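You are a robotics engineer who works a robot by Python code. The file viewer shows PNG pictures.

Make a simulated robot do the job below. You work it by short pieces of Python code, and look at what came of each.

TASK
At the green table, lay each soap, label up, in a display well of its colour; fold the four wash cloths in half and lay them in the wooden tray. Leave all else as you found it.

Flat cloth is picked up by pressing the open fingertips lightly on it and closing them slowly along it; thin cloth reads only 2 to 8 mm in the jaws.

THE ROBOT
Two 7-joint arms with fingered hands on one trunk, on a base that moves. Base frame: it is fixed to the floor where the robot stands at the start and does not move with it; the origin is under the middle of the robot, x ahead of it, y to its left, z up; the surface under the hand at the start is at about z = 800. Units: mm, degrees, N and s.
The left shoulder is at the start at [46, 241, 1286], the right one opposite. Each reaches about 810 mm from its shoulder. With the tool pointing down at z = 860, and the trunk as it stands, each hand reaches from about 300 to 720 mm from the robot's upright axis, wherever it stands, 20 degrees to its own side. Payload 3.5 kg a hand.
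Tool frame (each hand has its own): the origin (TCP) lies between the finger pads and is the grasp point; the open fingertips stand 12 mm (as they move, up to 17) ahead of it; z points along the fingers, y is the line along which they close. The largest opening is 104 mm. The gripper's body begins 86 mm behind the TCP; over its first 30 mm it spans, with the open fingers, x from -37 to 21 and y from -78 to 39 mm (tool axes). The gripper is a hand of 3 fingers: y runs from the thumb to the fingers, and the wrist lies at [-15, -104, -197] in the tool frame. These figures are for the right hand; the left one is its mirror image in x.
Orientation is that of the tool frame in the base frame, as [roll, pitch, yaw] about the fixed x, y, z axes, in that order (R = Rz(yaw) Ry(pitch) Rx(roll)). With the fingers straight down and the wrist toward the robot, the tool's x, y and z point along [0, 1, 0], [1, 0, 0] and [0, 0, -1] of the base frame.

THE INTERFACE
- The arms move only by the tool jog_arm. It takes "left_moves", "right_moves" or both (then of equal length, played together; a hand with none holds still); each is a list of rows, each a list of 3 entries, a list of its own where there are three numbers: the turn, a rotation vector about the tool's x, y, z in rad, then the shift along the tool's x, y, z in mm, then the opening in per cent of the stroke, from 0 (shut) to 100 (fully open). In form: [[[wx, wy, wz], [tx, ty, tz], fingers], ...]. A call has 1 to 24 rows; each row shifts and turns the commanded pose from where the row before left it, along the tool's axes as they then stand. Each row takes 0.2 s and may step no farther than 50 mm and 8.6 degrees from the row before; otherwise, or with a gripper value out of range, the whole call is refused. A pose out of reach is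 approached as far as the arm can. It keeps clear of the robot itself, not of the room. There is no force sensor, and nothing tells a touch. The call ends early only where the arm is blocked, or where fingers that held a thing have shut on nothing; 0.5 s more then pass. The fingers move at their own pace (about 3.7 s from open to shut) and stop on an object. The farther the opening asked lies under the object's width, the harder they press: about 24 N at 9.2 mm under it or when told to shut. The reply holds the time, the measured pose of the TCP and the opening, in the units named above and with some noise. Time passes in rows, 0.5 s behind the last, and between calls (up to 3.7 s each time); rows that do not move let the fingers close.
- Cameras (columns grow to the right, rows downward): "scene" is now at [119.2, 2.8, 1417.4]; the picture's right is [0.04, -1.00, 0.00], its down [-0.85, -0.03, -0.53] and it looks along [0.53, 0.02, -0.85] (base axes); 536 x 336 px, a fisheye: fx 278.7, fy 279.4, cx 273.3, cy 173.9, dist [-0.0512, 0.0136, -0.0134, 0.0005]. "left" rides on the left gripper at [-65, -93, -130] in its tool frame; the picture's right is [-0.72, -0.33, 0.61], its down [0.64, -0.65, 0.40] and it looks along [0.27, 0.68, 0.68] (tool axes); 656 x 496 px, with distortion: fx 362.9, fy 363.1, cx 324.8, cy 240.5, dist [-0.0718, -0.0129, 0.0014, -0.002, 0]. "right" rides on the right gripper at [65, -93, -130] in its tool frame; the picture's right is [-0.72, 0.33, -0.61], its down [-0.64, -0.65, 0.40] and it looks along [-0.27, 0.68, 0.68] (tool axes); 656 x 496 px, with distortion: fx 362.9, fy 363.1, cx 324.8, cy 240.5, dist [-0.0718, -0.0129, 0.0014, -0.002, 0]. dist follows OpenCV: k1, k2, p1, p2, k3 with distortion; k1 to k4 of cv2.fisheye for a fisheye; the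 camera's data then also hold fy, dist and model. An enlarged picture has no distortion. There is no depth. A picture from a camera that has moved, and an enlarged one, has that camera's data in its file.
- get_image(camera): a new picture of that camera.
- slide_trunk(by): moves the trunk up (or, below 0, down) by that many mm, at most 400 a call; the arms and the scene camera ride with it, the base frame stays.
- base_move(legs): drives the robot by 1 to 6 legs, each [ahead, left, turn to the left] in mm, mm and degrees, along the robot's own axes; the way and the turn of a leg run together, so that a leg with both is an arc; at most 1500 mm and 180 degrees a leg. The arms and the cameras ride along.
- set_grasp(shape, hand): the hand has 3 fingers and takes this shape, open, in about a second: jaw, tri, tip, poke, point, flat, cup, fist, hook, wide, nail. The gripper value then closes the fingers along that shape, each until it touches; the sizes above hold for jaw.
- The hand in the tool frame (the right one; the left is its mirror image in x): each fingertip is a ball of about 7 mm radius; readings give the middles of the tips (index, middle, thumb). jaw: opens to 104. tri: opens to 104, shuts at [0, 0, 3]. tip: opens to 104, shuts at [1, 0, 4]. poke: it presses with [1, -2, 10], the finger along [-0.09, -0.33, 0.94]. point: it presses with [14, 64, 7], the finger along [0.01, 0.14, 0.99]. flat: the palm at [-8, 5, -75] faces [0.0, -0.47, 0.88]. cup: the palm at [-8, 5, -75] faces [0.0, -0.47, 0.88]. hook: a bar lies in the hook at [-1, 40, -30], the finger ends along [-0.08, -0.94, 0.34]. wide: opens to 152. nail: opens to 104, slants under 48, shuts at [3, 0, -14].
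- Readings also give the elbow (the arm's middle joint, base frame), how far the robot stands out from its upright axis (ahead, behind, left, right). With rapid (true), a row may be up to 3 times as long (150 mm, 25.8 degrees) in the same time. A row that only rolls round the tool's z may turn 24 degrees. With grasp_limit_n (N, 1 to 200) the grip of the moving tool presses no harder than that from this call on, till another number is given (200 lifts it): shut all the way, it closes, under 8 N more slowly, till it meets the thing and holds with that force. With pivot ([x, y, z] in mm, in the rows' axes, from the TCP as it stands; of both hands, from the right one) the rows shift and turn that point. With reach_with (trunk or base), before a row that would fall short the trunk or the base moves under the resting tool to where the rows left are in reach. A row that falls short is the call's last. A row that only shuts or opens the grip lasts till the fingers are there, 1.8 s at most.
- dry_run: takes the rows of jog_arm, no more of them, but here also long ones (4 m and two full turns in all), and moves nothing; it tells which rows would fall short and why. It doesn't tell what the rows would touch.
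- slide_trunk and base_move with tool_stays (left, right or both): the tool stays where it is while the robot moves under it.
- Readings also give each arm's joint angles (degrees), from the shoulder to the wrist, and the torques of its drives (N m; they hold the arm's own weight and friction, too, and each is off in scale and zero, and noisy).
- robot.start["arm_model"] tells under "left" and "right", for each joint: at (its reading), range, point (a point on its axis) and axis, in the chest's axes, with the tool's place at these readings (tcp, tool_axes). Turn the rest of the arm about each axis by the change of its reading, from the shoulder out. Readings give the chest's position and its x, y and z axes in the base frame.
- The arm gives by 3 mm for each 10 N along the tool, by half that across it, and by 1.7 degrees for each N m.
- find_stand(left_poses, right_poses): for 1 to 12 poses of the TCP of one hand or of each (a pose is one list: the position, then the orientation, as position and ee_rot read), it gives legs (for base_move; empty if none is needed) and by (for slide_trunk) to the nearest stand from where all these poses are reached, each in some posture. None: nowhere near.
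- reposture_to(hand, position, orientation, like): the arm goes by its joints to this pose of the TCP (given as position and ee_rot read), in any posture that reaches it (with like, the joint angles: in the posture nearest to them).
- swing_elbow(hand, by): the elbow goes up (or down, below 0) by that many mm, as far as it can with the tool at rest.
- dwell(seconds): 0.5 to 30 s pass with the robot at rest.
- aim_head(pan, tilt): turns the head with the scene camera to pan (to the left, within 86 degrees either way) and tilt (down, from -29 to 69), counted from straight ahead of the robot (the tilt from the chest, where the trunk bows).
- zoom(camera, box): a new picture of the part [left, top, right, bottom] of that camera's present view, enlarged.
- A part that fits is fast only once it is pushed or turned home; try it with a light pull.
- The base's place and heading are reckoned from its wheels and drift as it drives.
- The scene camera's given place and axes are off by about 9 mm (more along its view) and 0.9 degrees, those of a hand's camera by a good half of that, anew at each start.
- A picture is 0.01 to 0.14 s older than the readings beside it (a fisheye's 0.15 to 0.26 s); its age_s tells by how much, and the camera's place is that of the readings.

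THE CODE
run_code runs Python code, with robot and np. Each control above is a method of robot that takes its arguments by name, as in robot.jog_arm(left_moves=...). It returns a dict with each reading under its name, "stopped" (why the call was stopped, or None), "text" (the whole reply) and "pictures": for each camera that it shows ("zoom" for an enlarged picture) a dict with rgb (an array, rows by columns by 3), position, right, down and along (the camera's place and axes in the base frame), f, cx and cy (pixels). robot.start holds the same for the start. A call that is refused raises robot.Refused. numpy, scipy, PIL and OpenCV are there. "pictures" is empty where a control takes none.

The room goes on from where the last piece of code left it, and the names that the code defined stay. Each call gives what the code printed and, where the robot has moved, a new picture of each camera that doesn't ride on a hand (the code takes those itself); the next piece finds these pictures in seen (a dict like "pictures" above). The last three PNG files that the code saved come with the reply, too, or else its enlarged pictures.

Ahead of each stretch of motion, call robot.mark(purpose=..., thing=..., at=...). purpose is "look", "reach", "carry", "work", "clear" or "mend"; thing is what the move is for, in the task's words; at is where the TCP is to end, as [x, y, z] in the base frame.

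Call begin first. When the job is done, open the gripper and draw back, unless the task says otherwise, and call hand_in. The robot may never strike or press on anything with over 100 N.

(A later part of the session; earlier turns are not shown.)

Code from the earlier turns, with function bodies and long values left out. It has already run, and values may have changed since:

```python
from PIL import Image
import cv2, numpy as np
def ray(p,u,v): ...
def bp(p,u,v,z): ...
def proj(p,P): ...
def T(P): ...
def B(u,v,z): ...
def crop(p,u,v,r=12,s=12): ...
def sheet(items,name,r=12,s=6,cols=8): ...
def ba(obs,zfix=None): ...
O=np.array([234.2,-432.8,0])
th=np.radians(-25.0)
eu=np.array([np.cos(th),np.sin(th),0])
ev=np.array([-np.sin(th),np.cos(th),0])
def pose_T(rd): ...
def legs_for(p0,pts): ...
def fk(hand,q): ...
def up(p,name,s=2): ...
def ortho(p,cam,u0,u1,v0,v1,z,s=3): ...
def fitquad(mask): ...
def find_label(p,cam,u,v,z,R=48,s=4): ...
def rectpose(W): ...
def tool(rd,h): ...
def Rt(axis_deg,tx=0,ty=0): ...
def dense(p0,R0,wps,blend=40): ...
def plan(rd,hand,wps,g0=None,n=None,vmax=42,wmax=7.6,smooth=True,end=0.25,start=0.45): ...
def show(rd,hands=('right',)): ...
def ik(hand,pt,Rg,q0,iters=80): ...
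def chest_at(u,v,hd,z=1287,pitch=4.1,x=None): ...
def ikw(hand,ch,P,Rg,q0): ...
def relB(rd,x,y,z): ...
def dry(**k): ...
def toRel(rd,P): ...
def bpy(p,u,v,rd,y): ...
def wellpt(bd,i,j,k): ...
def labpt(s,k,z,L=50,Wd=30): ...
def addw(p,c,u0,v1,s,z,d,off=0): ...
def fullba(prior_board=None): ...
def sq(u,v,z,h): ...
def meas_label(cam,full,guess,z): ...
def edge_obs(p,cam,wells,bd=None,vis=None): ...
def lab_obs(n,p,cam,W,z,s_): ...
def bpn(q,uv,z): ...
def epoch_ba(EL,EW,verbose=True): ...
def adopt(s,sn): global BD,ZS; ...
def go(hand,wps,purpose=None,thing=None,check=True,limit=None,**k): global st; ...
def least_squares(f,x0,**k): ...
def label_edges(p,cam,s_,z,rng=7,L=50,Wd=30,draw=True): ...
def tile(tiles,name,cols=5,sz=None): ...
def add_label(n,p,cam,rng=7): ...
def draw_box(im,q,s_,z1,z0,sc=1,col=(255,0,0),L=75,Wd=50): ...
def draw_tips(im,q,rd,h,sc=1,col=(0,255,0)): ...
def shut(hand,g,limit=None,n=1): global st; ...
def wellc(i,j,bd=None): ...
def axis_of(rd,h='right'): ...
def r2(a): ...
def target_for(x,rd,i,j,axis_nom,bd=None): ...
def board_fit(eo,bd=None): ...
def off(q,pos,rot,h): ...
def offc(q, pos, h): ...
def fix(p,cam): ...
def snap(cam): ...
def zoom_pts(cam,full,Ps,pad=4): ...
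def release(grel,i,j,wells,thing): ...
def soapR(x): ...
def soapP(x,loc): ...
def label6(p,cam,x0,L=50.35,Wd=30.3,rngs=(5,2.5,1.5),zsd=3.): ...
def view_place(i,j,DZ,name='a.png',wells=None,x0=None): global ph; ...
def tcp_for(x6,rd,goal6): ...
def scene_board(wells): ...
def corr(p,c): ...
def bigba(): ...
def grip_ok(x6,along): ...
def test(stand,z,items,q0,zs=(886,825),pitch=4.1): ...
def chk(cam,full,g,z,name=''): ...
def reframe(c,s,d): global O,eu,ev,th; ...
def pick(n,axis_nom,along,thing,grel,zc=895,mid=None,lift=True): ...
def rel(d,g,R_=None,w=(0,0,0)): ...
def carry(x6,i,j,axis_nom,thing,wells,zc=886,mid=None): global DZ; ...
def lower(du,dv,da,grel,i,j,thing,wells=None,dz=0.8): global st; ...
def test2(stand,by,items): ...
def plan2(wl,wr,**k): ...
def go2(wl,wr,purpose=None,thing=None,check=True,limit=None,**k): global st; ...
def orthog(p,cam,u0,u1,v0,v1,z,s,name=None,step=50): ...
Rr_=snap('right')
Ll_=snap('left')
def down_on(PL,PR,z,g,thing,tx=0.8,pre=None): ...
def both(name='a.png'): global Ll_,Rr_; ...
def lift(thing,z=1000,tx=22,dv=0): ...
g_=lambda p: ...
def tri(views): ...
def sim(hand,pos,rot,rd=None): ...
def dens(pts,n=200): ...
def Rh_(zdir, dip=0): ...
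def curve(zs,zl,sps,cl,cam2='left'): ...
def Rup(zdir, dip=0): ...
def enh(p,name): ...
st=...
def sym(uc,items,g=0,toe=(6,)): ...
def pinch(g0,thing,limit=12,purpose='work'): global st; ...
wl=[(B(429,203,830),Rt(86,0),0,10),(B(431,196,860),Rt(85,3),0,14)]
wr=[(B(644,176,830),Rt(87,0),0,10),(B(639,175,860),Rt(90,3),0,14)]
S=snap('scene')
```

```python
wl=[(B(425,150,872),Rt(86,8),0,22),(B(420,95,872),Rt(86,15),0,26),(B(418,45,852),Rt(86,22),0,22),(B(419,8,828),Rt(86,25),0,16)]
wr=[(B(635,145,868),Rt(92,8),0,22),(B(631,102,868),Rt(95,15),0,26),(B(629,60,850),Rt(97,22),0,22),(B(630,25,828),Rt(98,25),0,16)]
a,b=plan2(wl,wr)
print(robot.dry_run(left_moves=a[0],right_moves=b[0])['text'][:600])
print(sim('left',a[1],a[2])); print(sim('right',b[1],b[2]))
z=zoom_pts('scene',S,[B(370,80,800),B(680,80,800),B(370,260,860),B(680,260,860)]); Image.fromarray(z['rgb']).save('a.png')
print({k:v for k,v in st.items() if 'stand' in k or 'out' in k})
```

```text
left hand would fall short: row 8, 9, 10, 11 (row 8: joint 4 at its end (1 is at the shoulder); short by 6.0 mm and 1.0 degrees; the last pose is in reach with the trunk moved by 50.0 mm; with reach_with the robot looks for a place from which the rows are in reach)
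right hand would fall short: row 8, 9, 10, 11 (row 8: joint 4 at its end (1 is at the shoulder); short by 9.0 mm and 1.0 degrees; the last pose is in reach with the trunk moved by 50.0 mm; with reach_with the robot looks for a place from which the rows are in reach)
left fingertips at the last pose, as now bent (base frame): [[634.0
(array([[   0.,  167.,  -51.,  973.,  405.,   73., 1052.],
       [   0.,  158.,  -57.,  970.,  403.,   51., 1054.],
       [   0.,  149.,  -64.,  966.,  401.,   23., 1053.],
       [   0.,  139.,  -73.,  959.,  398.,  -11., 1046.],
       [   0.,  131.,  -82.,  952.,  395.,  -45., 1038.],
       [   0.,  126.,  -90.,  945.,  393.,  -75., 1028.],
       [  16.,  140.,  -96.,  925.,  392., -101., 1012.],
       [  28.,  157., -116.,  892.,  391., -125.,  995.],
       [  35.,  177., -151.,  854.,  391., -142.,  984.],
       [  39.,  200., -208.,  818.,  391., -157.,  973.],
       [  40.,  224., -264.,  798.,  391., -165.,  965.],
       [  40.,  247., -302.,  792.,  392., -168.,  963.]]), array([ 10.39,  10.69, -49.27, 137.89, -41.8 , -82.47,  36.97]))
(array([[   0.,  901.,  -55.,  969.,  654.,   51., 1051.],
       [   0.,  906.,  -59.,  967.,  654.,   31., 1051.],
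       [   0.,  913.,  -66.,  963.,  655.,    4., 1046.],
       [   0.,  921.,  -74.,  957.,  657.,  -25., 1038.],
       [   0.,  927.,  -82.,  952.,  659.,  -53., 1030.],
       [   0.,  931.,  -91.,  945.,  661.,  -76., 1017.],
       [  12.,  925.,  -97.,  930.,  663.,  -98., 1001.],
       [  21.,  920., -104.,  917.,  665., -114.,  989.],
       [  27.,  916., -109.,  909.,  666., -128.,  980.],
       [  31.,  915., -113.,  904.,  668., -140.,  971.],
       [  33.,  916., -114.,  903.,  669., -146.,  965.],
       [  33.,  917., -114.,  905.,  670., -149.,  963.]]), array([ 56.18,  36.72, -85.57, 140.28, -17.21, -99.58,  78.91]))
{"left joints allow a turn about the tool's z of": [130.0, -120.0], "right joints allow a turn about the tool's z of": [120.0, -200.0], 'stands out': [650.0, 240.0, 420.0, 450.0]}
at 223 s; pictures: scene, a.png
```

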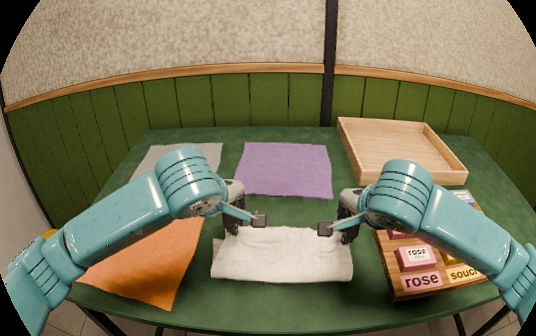

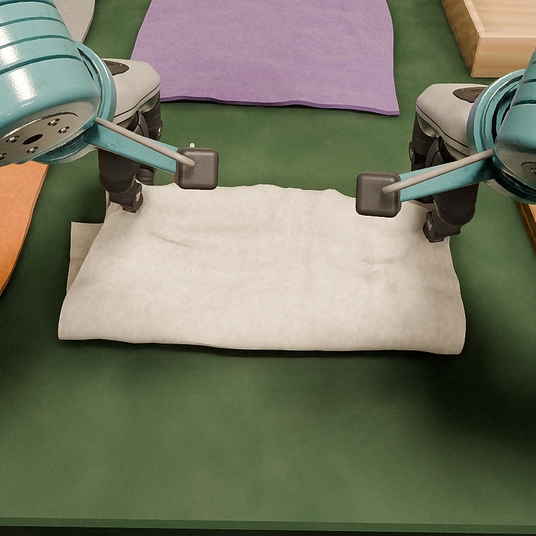

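```python
print({h:[j['range'] for j in robot.start['arm_model'][h]['joints']] if 'joints' in robot.start['arm_model'][h] else robot.start['arm_model'][h].keys() for h in ('right',)})
items=[(190,930,10,105,4,0,26),(235,1015,22,106,5,0,28),(305,1048,27,106,5,0,26)]
wl,wr=sym(532,items)
a,b=plan2(wl,wr); print(len(a[0]),dry(left_moves=a[0],right_moves=b[0]))
items2=[(255,1005,22,106,5,0,24),(170,915,13,107,5,0,26),(105,852,6,108,5,0,22),(72,828,3,109,5,0,14)]
wl2,wr2=sym(532,items+items2)
a,b=plan2(wl2,wr2); print(len(a[0]),dry(left_moves=a[0][:24],right_moves=b[0][:24]))
print(sim('right',b[1],b[2]))
```

```text
{'right': dict_keys(['at', 'range', 'point', 'axis', 'slides', 'tcp', 'tool_axes'])}
12 every row is in reach
26 every row is in reach
(array([[   0.,  898.,  -51.,  974.,  655.,   59., 1059.],
       [   0.,  900.,  -48.,  982.,  657.,   56., 1075.],
       [   0.,  901.,  -44.,  992.,  660.,   55., 1095.],
       [   0.,  901.,  -41., 1002.,  662.,   54., 1113.],
       [   0.,  900.,  -37., 1012.,  663.,   55., 1131.],
       [   0.,  898.,  -33., 1022.,  666.,   59., 1148.],
       [   0.,  897.,  -30., 1029.,  668.,   66., 1158.],
       [   0.,  890.,  -25., 1037.,  668.,   86., 1168.],
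       [   0.,  879.,  -19., 1045.,  669.,  112., 1176.],
       [   0.,  873.,  -16., 1047.,  669.,  125., 1177.],
       [   0.,  876.,  -17., 1045.,  668.,  120., 1174.],
       [   0.,  884.,  -23., 1035.,  668.,  102., 1161.],
       [   0.,  892.,  -29., 1025.,  668.,   85., 1148.],
       [   0.,  898.,  -34., 1017.,  667.,   72., 1135.],
       [   0.,  903.,  -40., 1007.,  667.,   59., 1121.],
       [   0.,  908.,  -46.,  998.,  667.,   47., 1107.],
       [   0.,  913.,  -52.,  990.,  667.,   35., 1093.],
       [   0.,  916.,  -58.,  982.,  667.,   23., 1080.],
       [   0.,  920.,  -64.,  974.,  666.,   12., 1068.],
       [   0.,  922.,  -70.,  967.,  666.,    0., 1055.],
       [   0.,  925.,  -75.,  961.,  666.,  -10., 1045.],
       [   0.,  927.,  -80.,  955.,  666.,  -18., 1036.],
       [   0.,  929.,  -84.,  951.,  666.,  -27., 1029.],
       [   0.,  930.,  -88.,  947.,  666.,  -35., 1023.],
       [   0.,  931.,  -90.,  945.,  666.,  -39., 1020.],
       [   0.,  931.,  -91.,  944.,  666.,  -40., 1019.]]), array([ 63.9 ,  39.55, -64.97, 133.78,  26.72, -97.5 ,  70.74]))
at 223 s; pictures: scene
```

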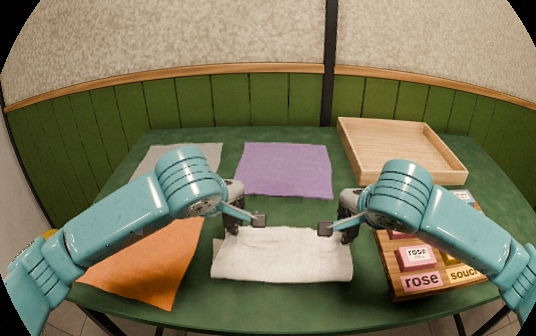

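```python
go2(wl,wr,'mend','white wash cloth (lift it clear to spread it again)')
show(st,('left','right'))
both('a.png'); S=snap('scene'); up(S,'b.png')
```

```text
12 rows; errL [ 0.21  0.46 -0.1 ] errR [-0.45 -0.17  0.2 ]
left T [ 425.99  305.5  1047.9 ] axis 85.3 z [0.231, 0.391, -0.891] w 8.0 q [92.3, 21.2, -57.5, 89.9, 27.6, -76.6, 49.5] elbow [ 189.45  -18.09 1051.  ] tips [[-4.9, 10.0, 3.7], [11.1, 10.4, 3.7], [-0.7, -6.0, 0.4]]
right T [ 637.67  304.65 1048.2 ] axis 94.7 z [0.157, 0.426, -0.891] w 9.3 q [90.8, 27.1, -55.6, 94.3, 28.8, -77.6, 49.2] elbow [ 873.73  -16.01 1047.  ] tips [[6.3, 11.3, 4.2], [-10.0, 9.4, 1.6], [2.0, -7.3, 0.5]]
t 226.4 stopped None base [ 526.94 -404.78   91.02] chest [ 522.95 -318.53 1096.5 ] pitch 13.4
at 227 s; pictures: scene, a.png, b.png
```

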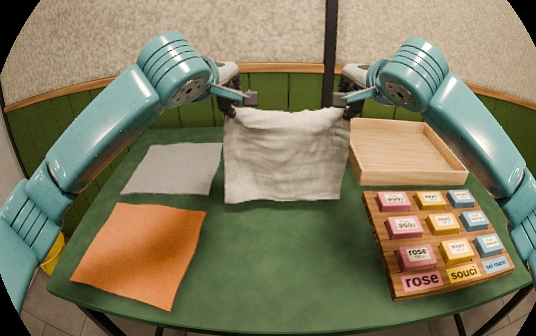

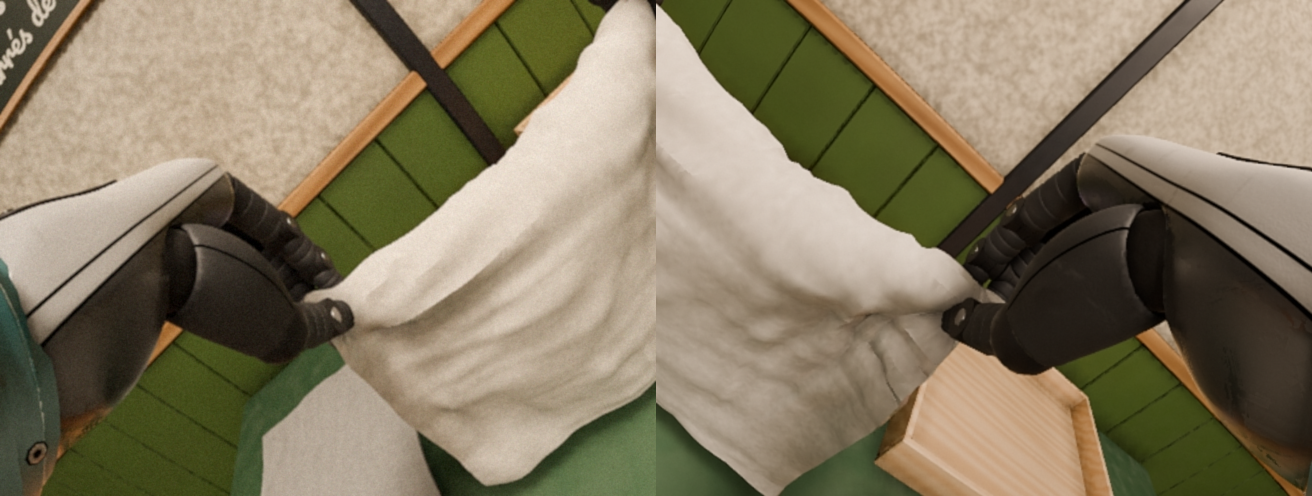

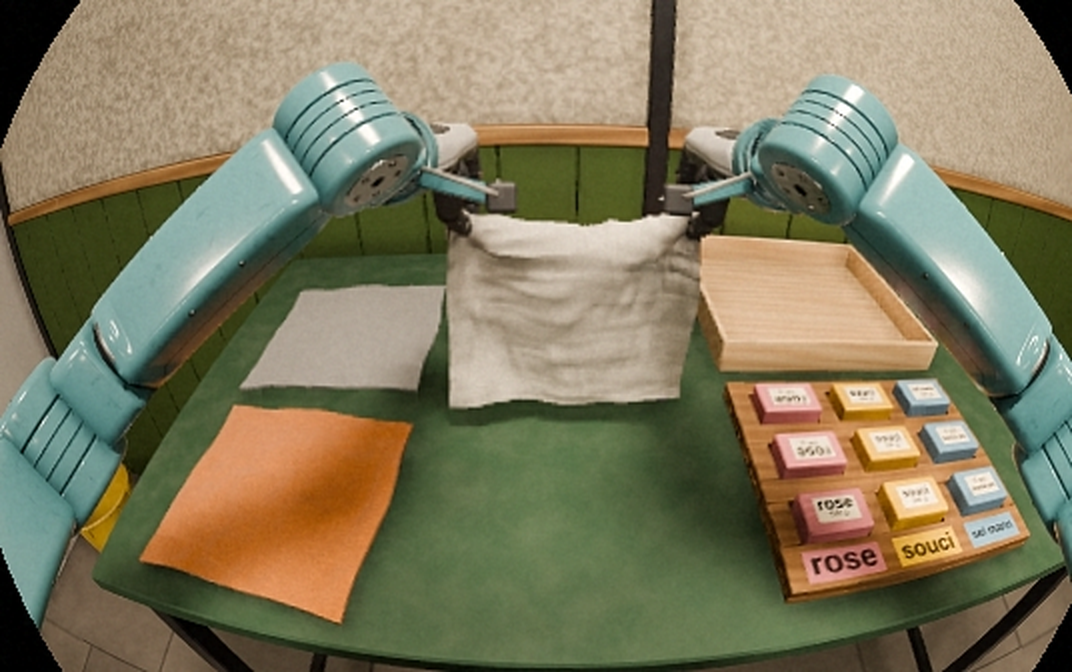

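```python
print(tri([(S,'scene',450/2,408/2),(Ll_,'left',487,484)]))
print(tri([(S,'scene',679/2,398/2),(Rr_,'right',779-656,494)]))
z=zoom_pts('scene',S,[B(380,305,800),B(690,305,800),B(380,305,1080),B(690,305,1080)]); Image.fromarray(z['rgb']).save('a.png')
```

```text
(array([374.3 , 359.85, 772.4 ]), [1.4, 1.4])
(array([652.59, 315.24, 831.45]), [0.2, 0.2])
at 230 s; pictures: a.png
```

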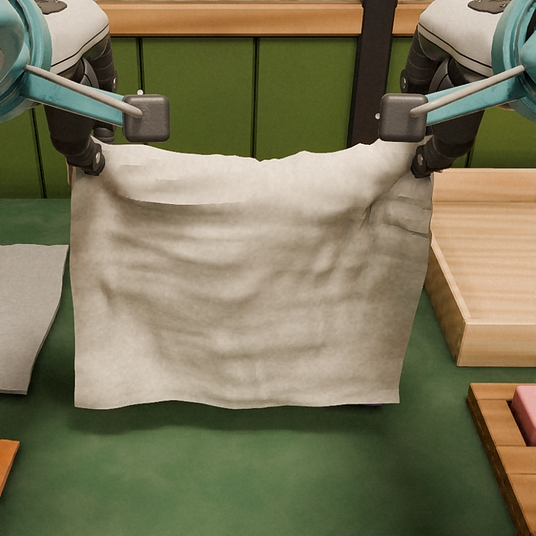

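```python
items2=[(268,1005,22,106,5,0,22),(180,915,13,107,5,0,26),(112,852,6,108,5,0,22),(76,828,3,109,5,0,14)]
wl2,wr2=sym(532,items2)
go2(wl2,wr2,'mend','white wash cloth (spread it flat)')
show(st,('left','right'))
both('a.png'); S=snap('scene'); up(S,'b.png'); im=orthog(S,'scene',330,730,-20,380,804,2.2,'c.png')
```

```text
17 rows; errL [-0.67 -0.46  0.  ] errR [ 1.96 -1.19 -0.5 ]
left T [422.59  75.3  828.  ] axis 84.9 z [0.03, 0.041, -0.999] w 7.4 q [65.7, 33.4, -66.5, 129.6, 26.3, -97.9, 69.7] elbow [133.62 -89.23 939.  ] tips [[-5.7, 8.8, 4.2], [11.1, 10.4, 3.7], [-1.5, -6.7, 2.6]]
right T [643.29  75.77 827.5 ] axis 95.1 z [0.023, 0.047, -0.999] w 9.0 q [63.8, 39.6, -64.4, 133.2, 26.9, -97.2, 69.8] elbow [931.07 -91.65 943.  ] tips [[6.2, 10.6, 4.5], [-10.0, 9.4, 1.6], [2.1, -6.3, 2.2]]
t 233.5 stopped None base [ 526.94 -404.78   91.02] chest [ 522.9  -318.66 1096.9 ] pitch 13.4
at 234 s; pictures: scene, a.png, b.png, c.png
```

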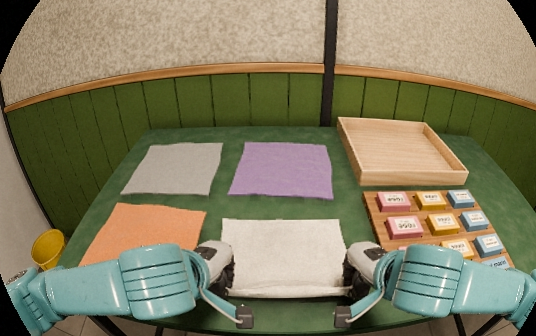

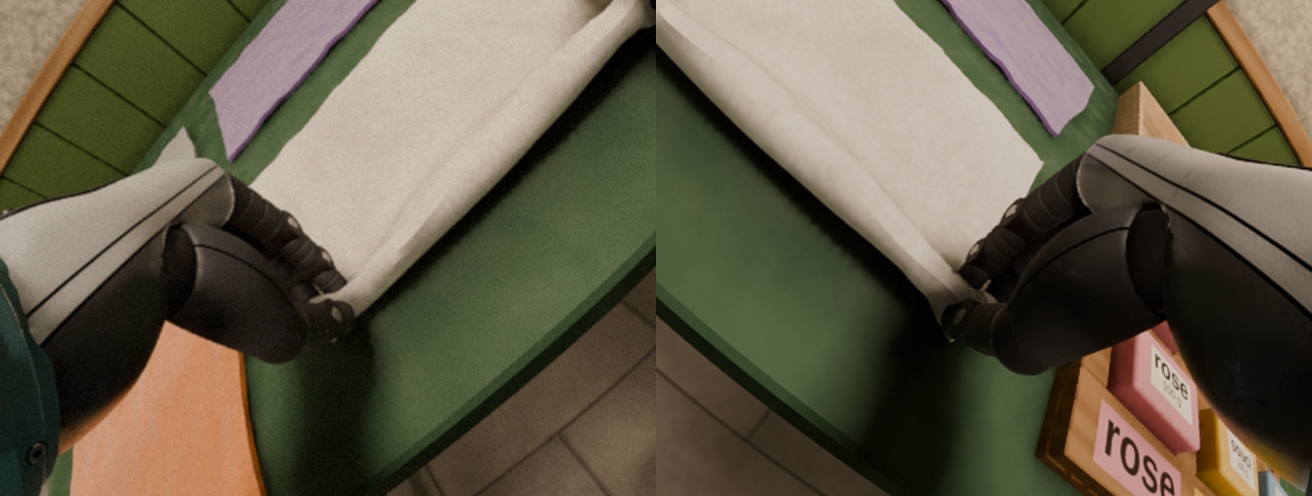

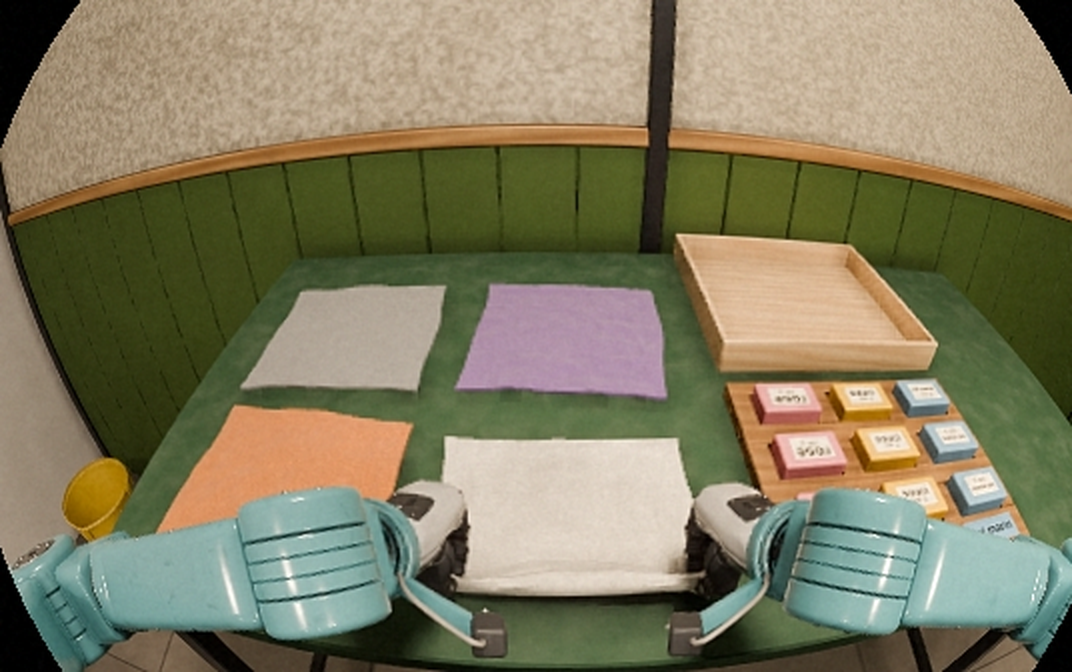

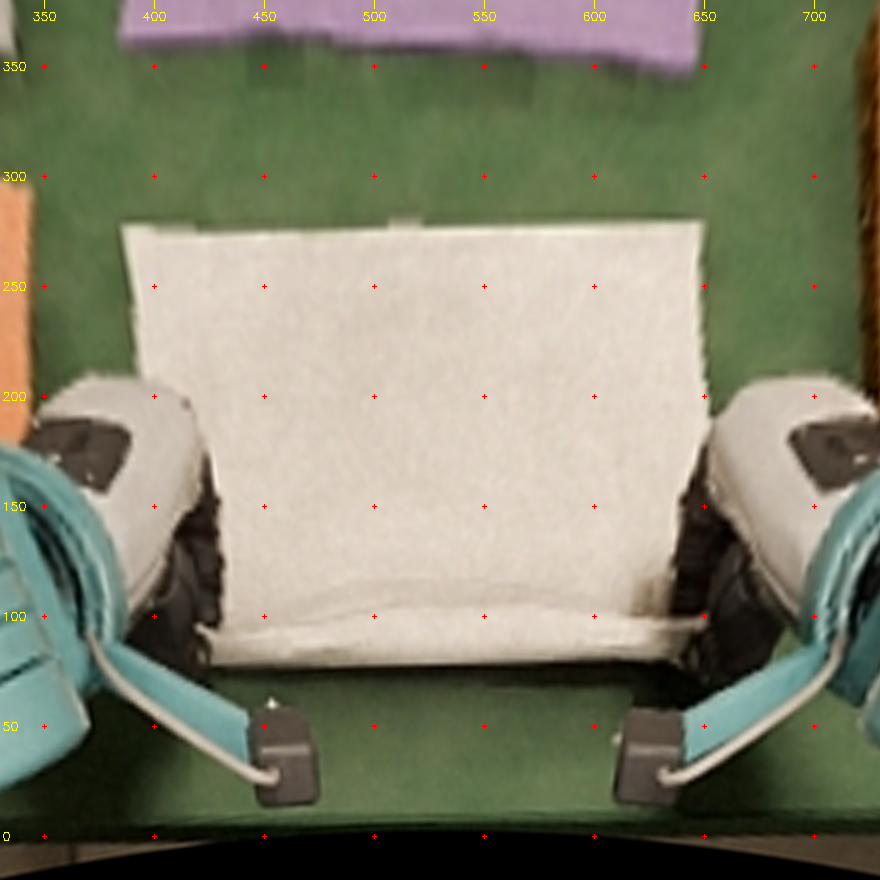

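```python
print(robot.start['arm_model']['right']['range'])
items=[(72,827,2,109,5,30,1.3),(50,824,0,109,5,34,14),(28,825,-3,109,5,40,14),(40,862,-3,111,4,50,22),(110,880,0,113,2,54,28),(146,872,0.8,114,1,54,22)]
wl,wr=sym(530,items)
a,b=plan2(wl,wr,start=1); print(len(a[0]),robot.dry_run(left_moves=a[0],right_moves=b[0])['text'][:400])
print(np.array([T(p) for p in b[1]]).round(), [r[2] for r in b[0]])
```

```text
[[-66.0, 170.0], [-23.0, 147.0], [-147.0, 147.0], [2.0, 144.0], [-164.0, 164.0], [-115.0, 115.0], [-172.0, 172.0]]
15 every row is in reach
left fingertips at the last pose, as now bent (base frame): [[689.0, -463.0, 868.0], [674.0, -455.0, 869.0], [678.0, -476.0, 870.0]]
right fingertips at the last pose, as now bent (base frame): [[883.0, -556.0, 868.0], [898.0, -563.0, 870.0], [880.0, -573.0, 870.0]]
[[643.  76. 827.]
 [642.  75. 827.]
 [641.  74. 827.]
 [640.  73. 827.]
 [639.  68. 826.]
 [639.  52. 824.]
 [639.  35. 824.]
 [639.  28. 827.]
 [640.  35. 852.]
 [642.  48. 867.]
 [642.  76. 876.]
 [643. 106. 880.]
 [644. 129. 878.]
 [644. 141. 874.]
 [644. 146. 872.]] [30.0, 30.0, 30.0, 30.0, 34.0, 34.0, 40.0, 50.0, 50.0, 54.0, 54.0, 54.0, 54.0, 54.0, 54.0]
at 234 s; pictures: scene
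```

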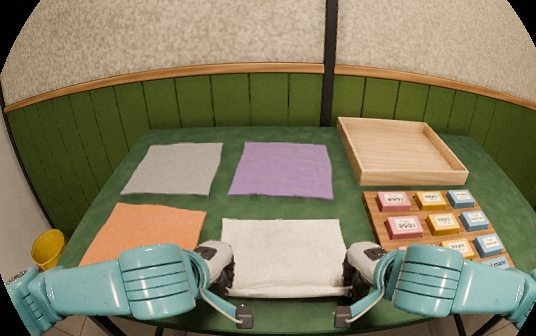

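```python
wl,wr=sym(531,items[:4]); l2,r2=sym(526,[(110,880,0,111,2,54,28),(146,872,0.8,110,1,54,22)])
go2(wl+l2,wr+r2,'mend','white wash cloth (let go, go to its midline)',start=1)
show(st,('left','right'))
both('a.png'); S=snap('scene'); up(S,'b.png'); im=orthog(S,'scene',330,730,-20,380,804,2.2,'c.png')
```

```text
15 rows; errL [-0.13 -0.1  -0.1 ] errR [-0.5   0.53  0.5 ]
left T [415.93 145.86 871.9 ] axis 88.6 z [0.0, 0.012, -1.0] w 54.4 q [79.2, 30.5, -66.5, 114.1, 38.5, -95.1, 66.9] elbow [147.2  -52.77 991.  ] tips [[-5.5, 35.4, 4.0], [10.3, 34.6, 4.5], [1.0, -35.4, 3.1]]
right T [635.33 146.26 872.5 ] axis 90.9 z [0.0, 0.013, -1.0] w 55.7 q [76.6, 33.9, -63.4, 117.0, 38.0, -96.3, 67.3] elbow [905.38 -49.63 985.  ] tips [[6.2, 34.7, 3.9], [-10.9, 34.6, 3.9], [-0.7, -35.5, 3.4]]
t 237.0 stopped None base [ 526.94 -404.78   91.02] chest [ 522.81 -318.7  1097.  ] pitch 13.4
at 237 s; pictures: scene, a.png, b.png, c.png
```

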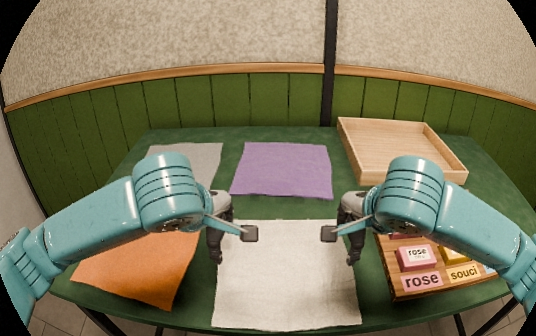

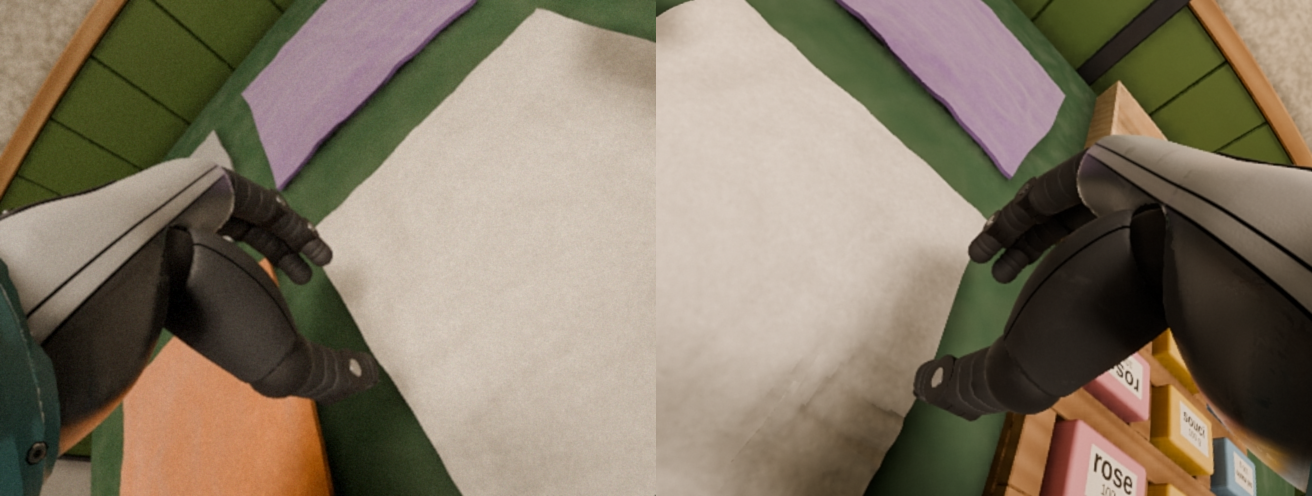

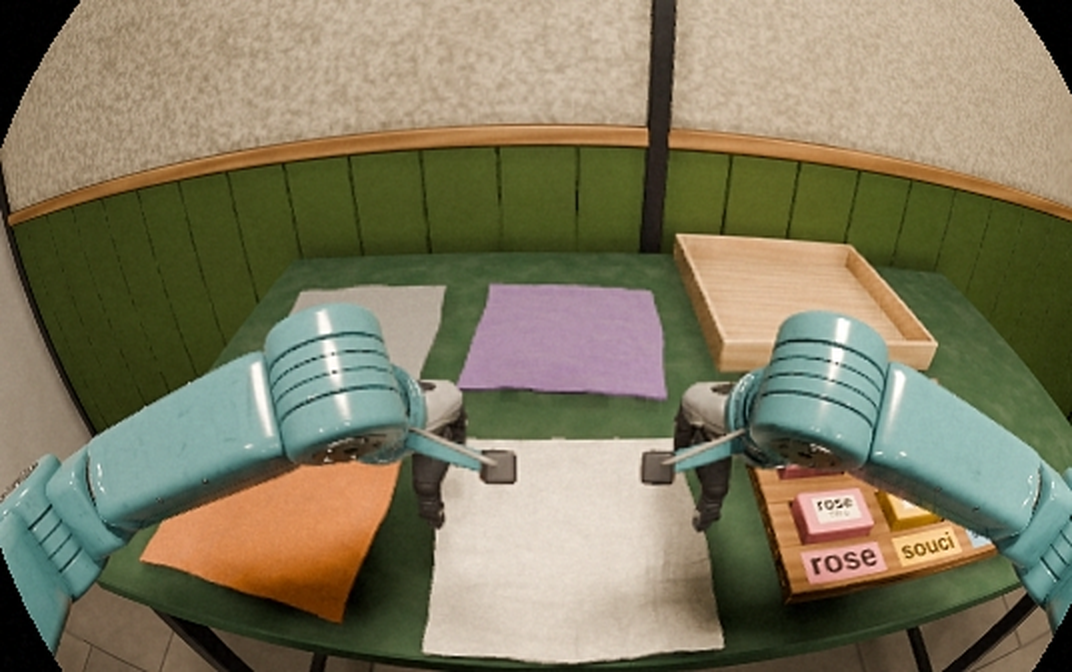

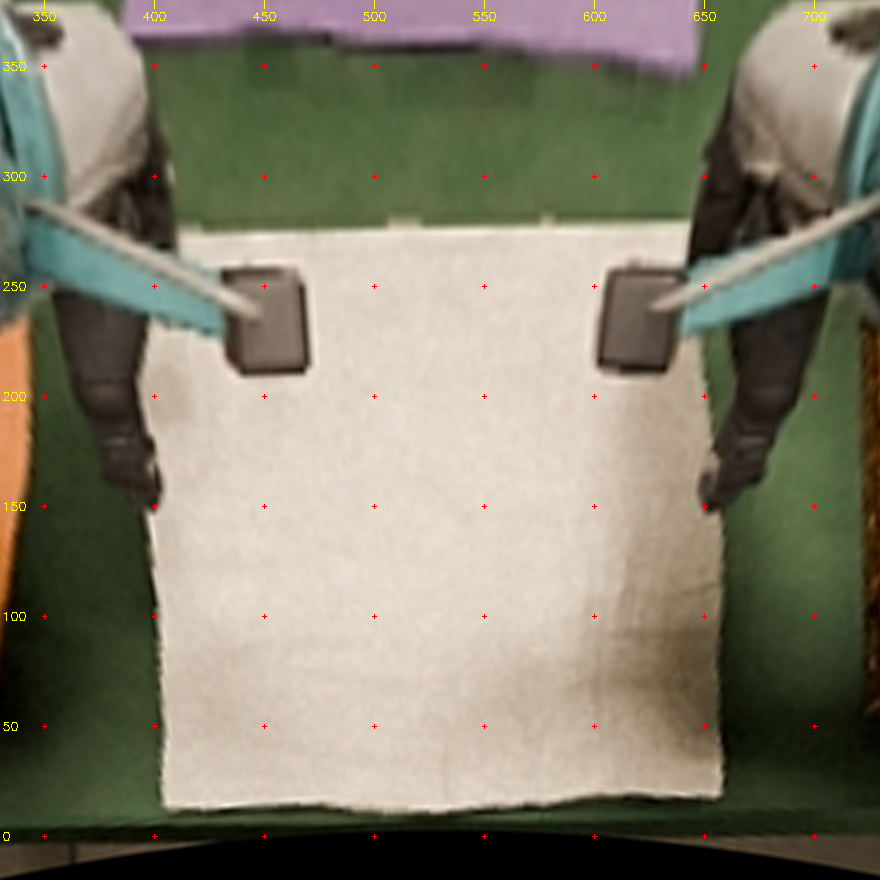

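```python
PL=np.array([418.,149.]); PR=np.array([633.,152.5])
ok=down_on(PL,PR,811.3,54,'white wash cloth')
show(st,('left','right'))
if ok: pinch(54,'white wash cloth')
both('a.png'); S=snap('scene'); im=orthog(S,'scene',330,730,-20,380,804,2.2,'c.png')
```

```text
6 rows; errL [0.97 0.16 3.1 ] errR [ 0.2  -0.13  3.1 ]
left T [418.81 149.57 814.4 ] axis 91.3 z [0.011, 0.016, -1.0] w 55.0 q [74.2, 30.1, -71.4, 111.0, 31.0, -89.4, 71.2] elbow [149.72 -62.66 966.  ] tips [[-5.5, 35.4, 4.0], [10.3, 34.6, 4.5], [0.3, -36.1, 3.0]]
right T [633.24 152.47 814.4 ] axis 90.9 z [0.008, 0.014, -1.0] w 56.0 q [71.8, 33.9, -68.4, 113.1, 31.2, -89.0, 68.4] elbow [904.76 -59.9  962.  ] tips [[6.2, 34.7, 3.9], [-10.9, 34.6, 3.9], [-0.7, -35.5, 3.4]]
t 238.7 stopped None base [ 526.94 -404.78   91.02] chest [ 522.85 -319.46 1096.7 ] pitch 13.3
left T [418.82 150.46 813.2 ] axis 91.2 z [0.014, 0.018, -1.0] w 14.4 q [74.0, 30.2, -71.5, 111.0, 30.6, -89.1, 71.3] elbow [148.82 -63.09 965.  ] tips [[-6.6, 11.5, 3.3], [11.4, 11.9, 1.6], [-0.9, -5.4, -0.1]]
right T [632.98 153.23 813.5 ] axis 90.9 z [0.01, 0.017, -1.0] w 13.8 q [71.7, 33.9, -68.5, 113.2, 30.9, -88.8, 68.5] elbow [904.76 -59.9  962.  ] tips [[6.4, 12.0, 3.2], [-10.5, 13.0, 3.5], [1.2, -6.8, -0.3]]
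t 242.2 stopped None base [ 526.94 -404.78   91.02] chest [ 522.86 -318.79 1096.6 ] pitch 13.4
at 242 s; pictures: scene, a.png, c.png
```

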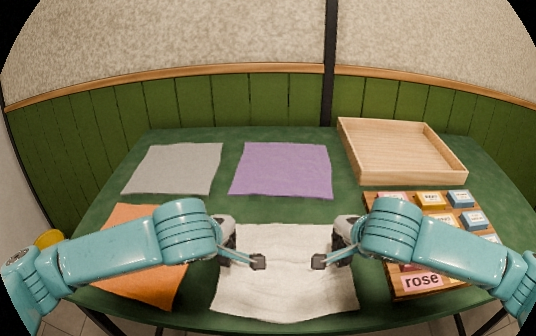

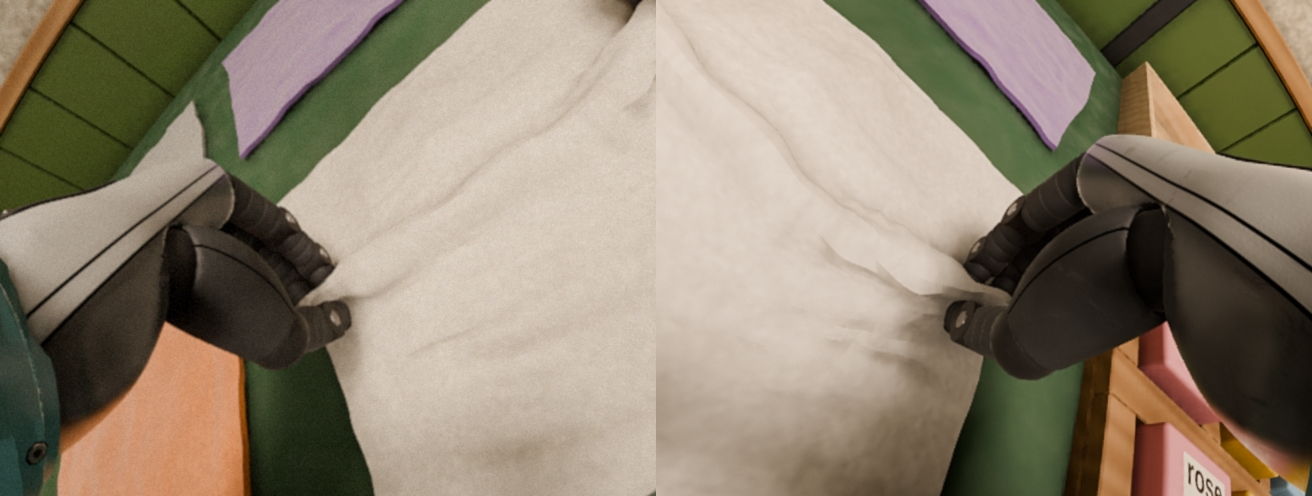

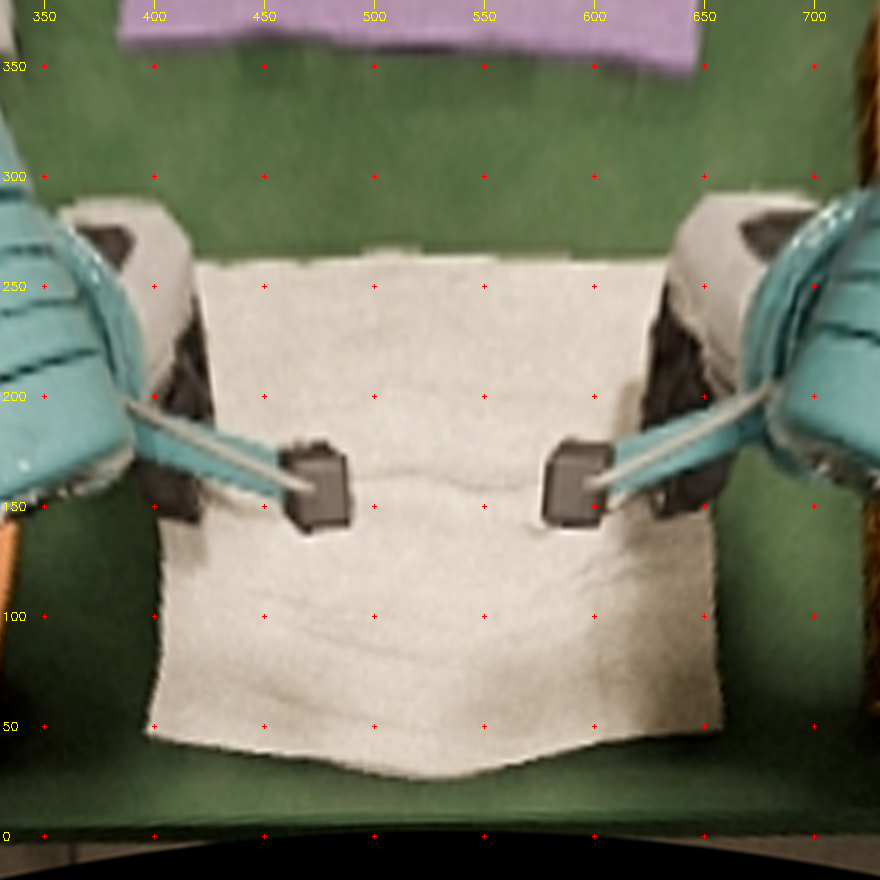

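```python
def lift2(thing,uc=None,dv=130,z=1010,tx=30,slack=7,toe=6):
    l=T(st['left_position']); r_=T(st['right_position']); m=(l+r_)/2; d=(r_-l)[:2]; hs=np.linalg.norm(d)/2; an=np.degrees(np.arctan2(d[1],d[0]))
    if uc is None: uc=m[0]
    wl=[];wr=[]
    for f,du,dv_,zz,t,s,to,sp in [(0,0,0,m[2]+22,1,slack*.6,1,11),(0.1,0,0,m[2]+75,6,slack,3,20),(0.4,0.2,dv*0.12,m[2]+135,14,slack,5,24),(1,1,dv,z,tx,slack,toe,26)]:
        A=an*(1-f); e=np.array([np.cos(np.radians(A)),np.sin(np.radians(A))]); c=np.array([m[0]+du*(uc-m[0]),m[1]+dv_])
        wl.append((B(*(c-e*(hs-s)),zz),Rt(90+A-to,t),0,sp)); wr.append((B(*(c+e*(hs-s)),zz),Rt(90+A+to,t),0,sp))
    return go2(wl,wr,'work',thing+' (lift by the midline into the fold)')
lift2('white wash cloth',uc=523)
show(st,('left','right'))
both('a.png'); S=snap('scene'); up(S,'b.png')
```

```text
15 rows; errL [ 0.5  0.2 -2.7] errR [-0.59  0.45 -2.6 ]
left T [ 423.28  282.24 1007.3 ] axis 83.8 z [0.255, 0.423, -0.869] w 8.0 q [89.3, 27.8, -65.0, 100.3, 23.6, -73.6, 58.7] elbow [ 158.71  -32.84 1037.  ] tips [[-5.5, 11.4, 4.5], [10.9, 10.5, 3.9], [-0.9, -4.6, 1.5]]
right T [ 622.36  282.   1007.4 ] axis 96.1 z [0.165, 0.467, -0.869] w 7.4 q [87.2, 30.7, -62.4, 103.1, 22.9, -75.3, 58.4] elbow [ 889.66  -26.11 1030.  ] tips [[6.4, 11.5, 3.8], [-10.8, 11.5, 4.4], [2.5, -6.3, 1.1]]
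t 245.7 stopped None base [ 526.94 -404.78   91.02] chest [ 522.72 -318.75 1097.2 ] pitch 13.4
at 246 s; pictures: scene, a.png, b.png
```

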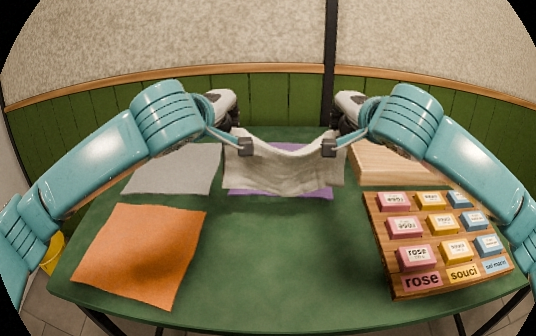

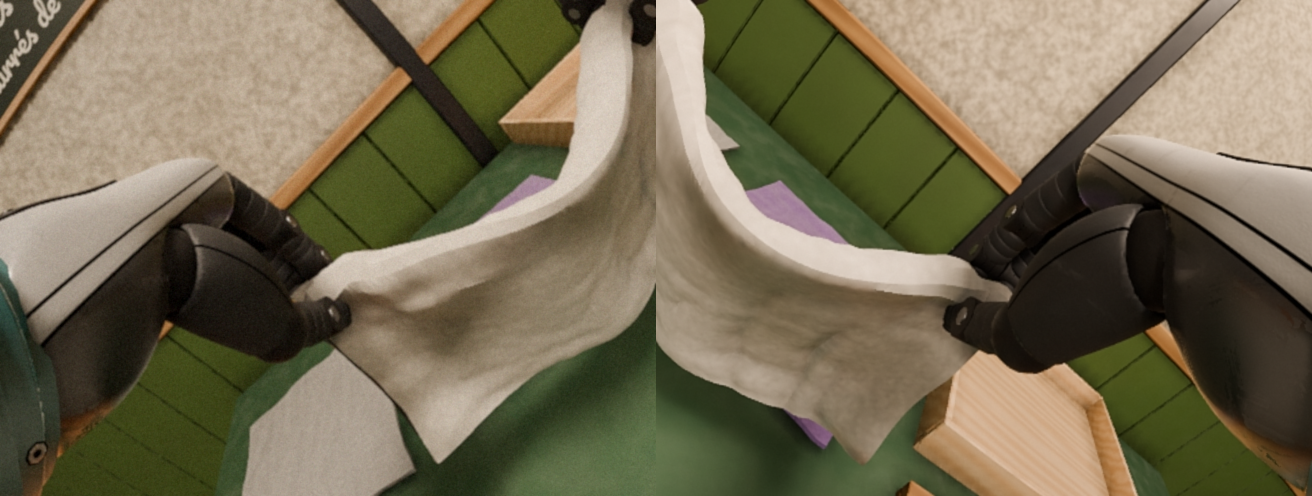

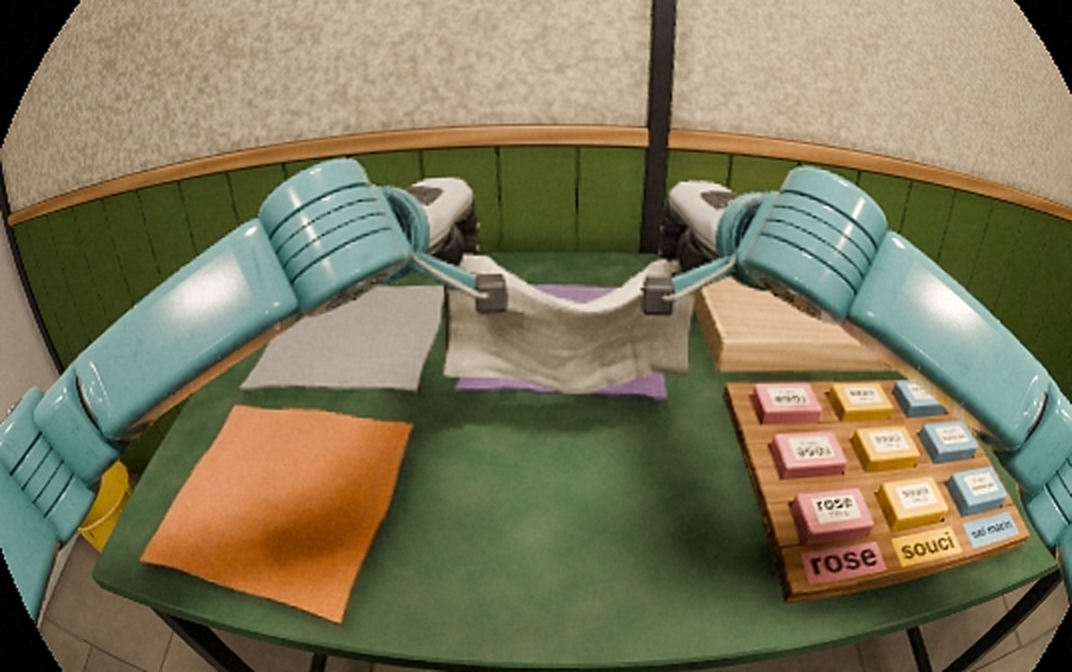

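```python
q=corr(S,'scene')
for px in [(676,235),(851,245),(936,343),(722,344)]: print(T(bp(q,px[0]/2,px[1]/2,850)))
for px in [(97,580),(1000,583),(540,662)]: print('edge',T(bp(q,px[0]/2,px[1]/2,800)))
print(tri([(S,'scene',445/2,376/2),(Ll_,'left',438,463)]),tri([(S,'scene',688/2,372/2),(Rr_,'right',864-656,463)]))
im=orthog(S,'scene',0,1200,-50,780,800,1,'c.png')
```

```text
[720.11 736.33 850.  ]
[1091.44  748.44  850.  ]
[1091.8   410.93  850.  ]
[721.36 398.83 850.  ]
edge [  8.81   1.23 800.  ]
edge [1008.43   20.17  800.  ]
edge [503.06  12.44 800.  ]
(array([400.18, 267.21, 897.83]), [0.3, 0.3]) (array([646.72, 279.15, 897.49]), [0.3, 0.3])
at 246 s; pictures: c.png
```

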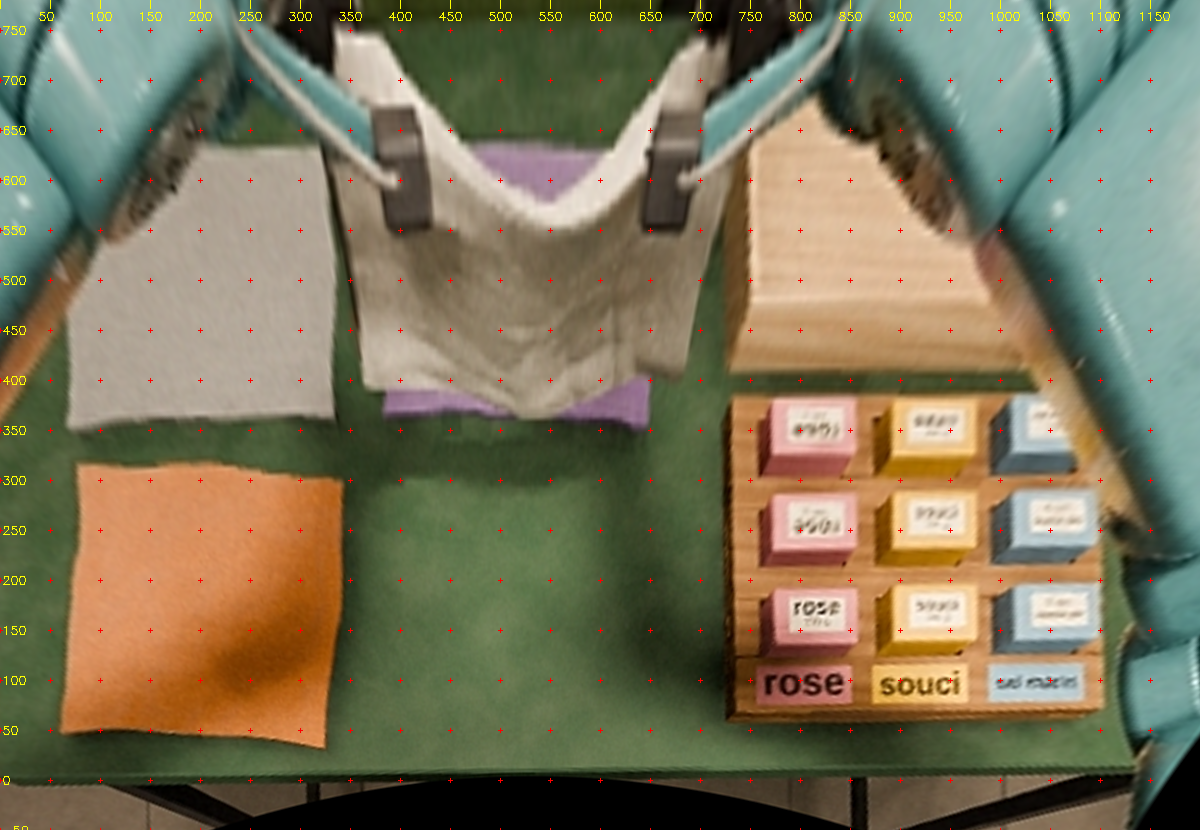

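```python
reframe((924.5,563),(-18.5,10.6),1.2)
print(pose_T(st))
legs=legs_for(pose_T(st),[(924.5,-188,90)]); print(legs)
robot.mark(purpose='carry',thing='white wash cloth to the wooden tray',at=B(1024,500,1007).tolist())
st=robot.base_move(legs=legs)
show(st,('left','right'))
both('a.png'); S=snap('scene'); up(S,'b.png'); im=orthog(S,'scene',650,1200,-20,800,850,1.2,'c.png')
```

```text
Traceback (most recent call last):
  File "code119", line 1, in <module>
    reframe((924.5,563),(-18.5,10.6),1.2)
    ~~~~~~~^^^^^^^^^^^^^^^^^^^^^^^^^^^^^^
  File "code63", line 4, in reframe
    c=np.array(c,float); o=r2(d)@(-c)+c+s; O=B(o[0],o[1],0); th=th+np.radians(d); eu=np.array([np.cos(th),np.sin(th),0]); ev=np.array([-np.sin(th),np.cos(th),0])
                           ~~^^^
TypeError: 'list' object is not callable
at 246 s; pictures: none, as the robot has not moved
```

```python
def _rot2(d):
    a=np.radians(d); return np.array([[np.cos(a),-np.sin(a)],[np.sin(a),np.cos(a)]])
def reframe(c,s,d):
    global O,th,eu,ev
    c=np.array(c,float); o=_rot2(d)@(-c)+c+s; O=B(o[0],o[1],0); th=th+np.radians(d); eu=np.array([np.cos(th),np.sin(th),0]); ev=np.array([-np.sin(th),np.cos(th),0])
reframe((924.5,563),(-18.5,10.6),1.2)
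print(pose_T(st))
q=corr(S,'scene')
for px in [(676,235),(851,245),(936,343),(722,344)]: print(T(bp(q,px[0]/2,px[1]/2,850)))
for px in [(97,580),(1000,583),(540,662)]: print('edge',T(bp(q,px[0]/2,px[1]/2,800)))
legs=legs_for(pose_T(st),[(924.5,-188,90)]); print(legs)
```

```text
[ 525.03 -407.23   89.82]
[742.06 729.59 850.  ]
[1113.56  733.91  850.  ]
[1106.85  396.47  850.  ]
[736.24 392.13 850.  ]
edge [ 15.52   9.55 800.  ]
edge [1015.31    7.55  800.  ]
edge [509.89  10.4  800.  ]
[[219.9, -399.1, 0.18]]
at 246 s; pictures: none, as the robot has not moved
```

```python
robot.mark(purpose='carry',thing='white wash cloth to the wooden tray',at=B(1024,500,1007).tolist())
st=robot.base_move(legs=legs)
show(st,('left','right'))
both('a.png'); S=snap('scene'); up(S,'b.png'); im=orthog(S,'scene',650,1200,-20,800,850,1.2,'c.png')
```

```text
left T [ 833.28  497.   1007.7 ] axis 83.3 z [0.251, 0.427, -0.869] w 8.0 q [89.3, 27.9, -65.0, 100.5, 23.5, -73.7, 58.8] elbow [ 564.66  184.71 1037.  ] tips [[-5.5, 11.4, 4.5], [10.9, 10.5, 3.9], [-0.9, -4.6, 1.5]]
right T [1032.84  494.81 1007.1 ] axis 95.4 z [0.162, 0.47, -0.868] w 7.4 q [87.1, 30.8, -62.4, 103.2, 22.8, -75.3, 58.4] elbow [1296.76  183.24 1029.  ] tips [[6.4, 11.5, 3.8], [-10.8, 11.5, 4.4], [2.5, -6.3, 1.1]]
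t 249.1 stopped None base [ 926.29 -189.68   90.52] chest [ 926.21 -104.6  1097.2 ] pitch 13.3
at 250 s; pictures: scene, a.png, b.png, c.png
```

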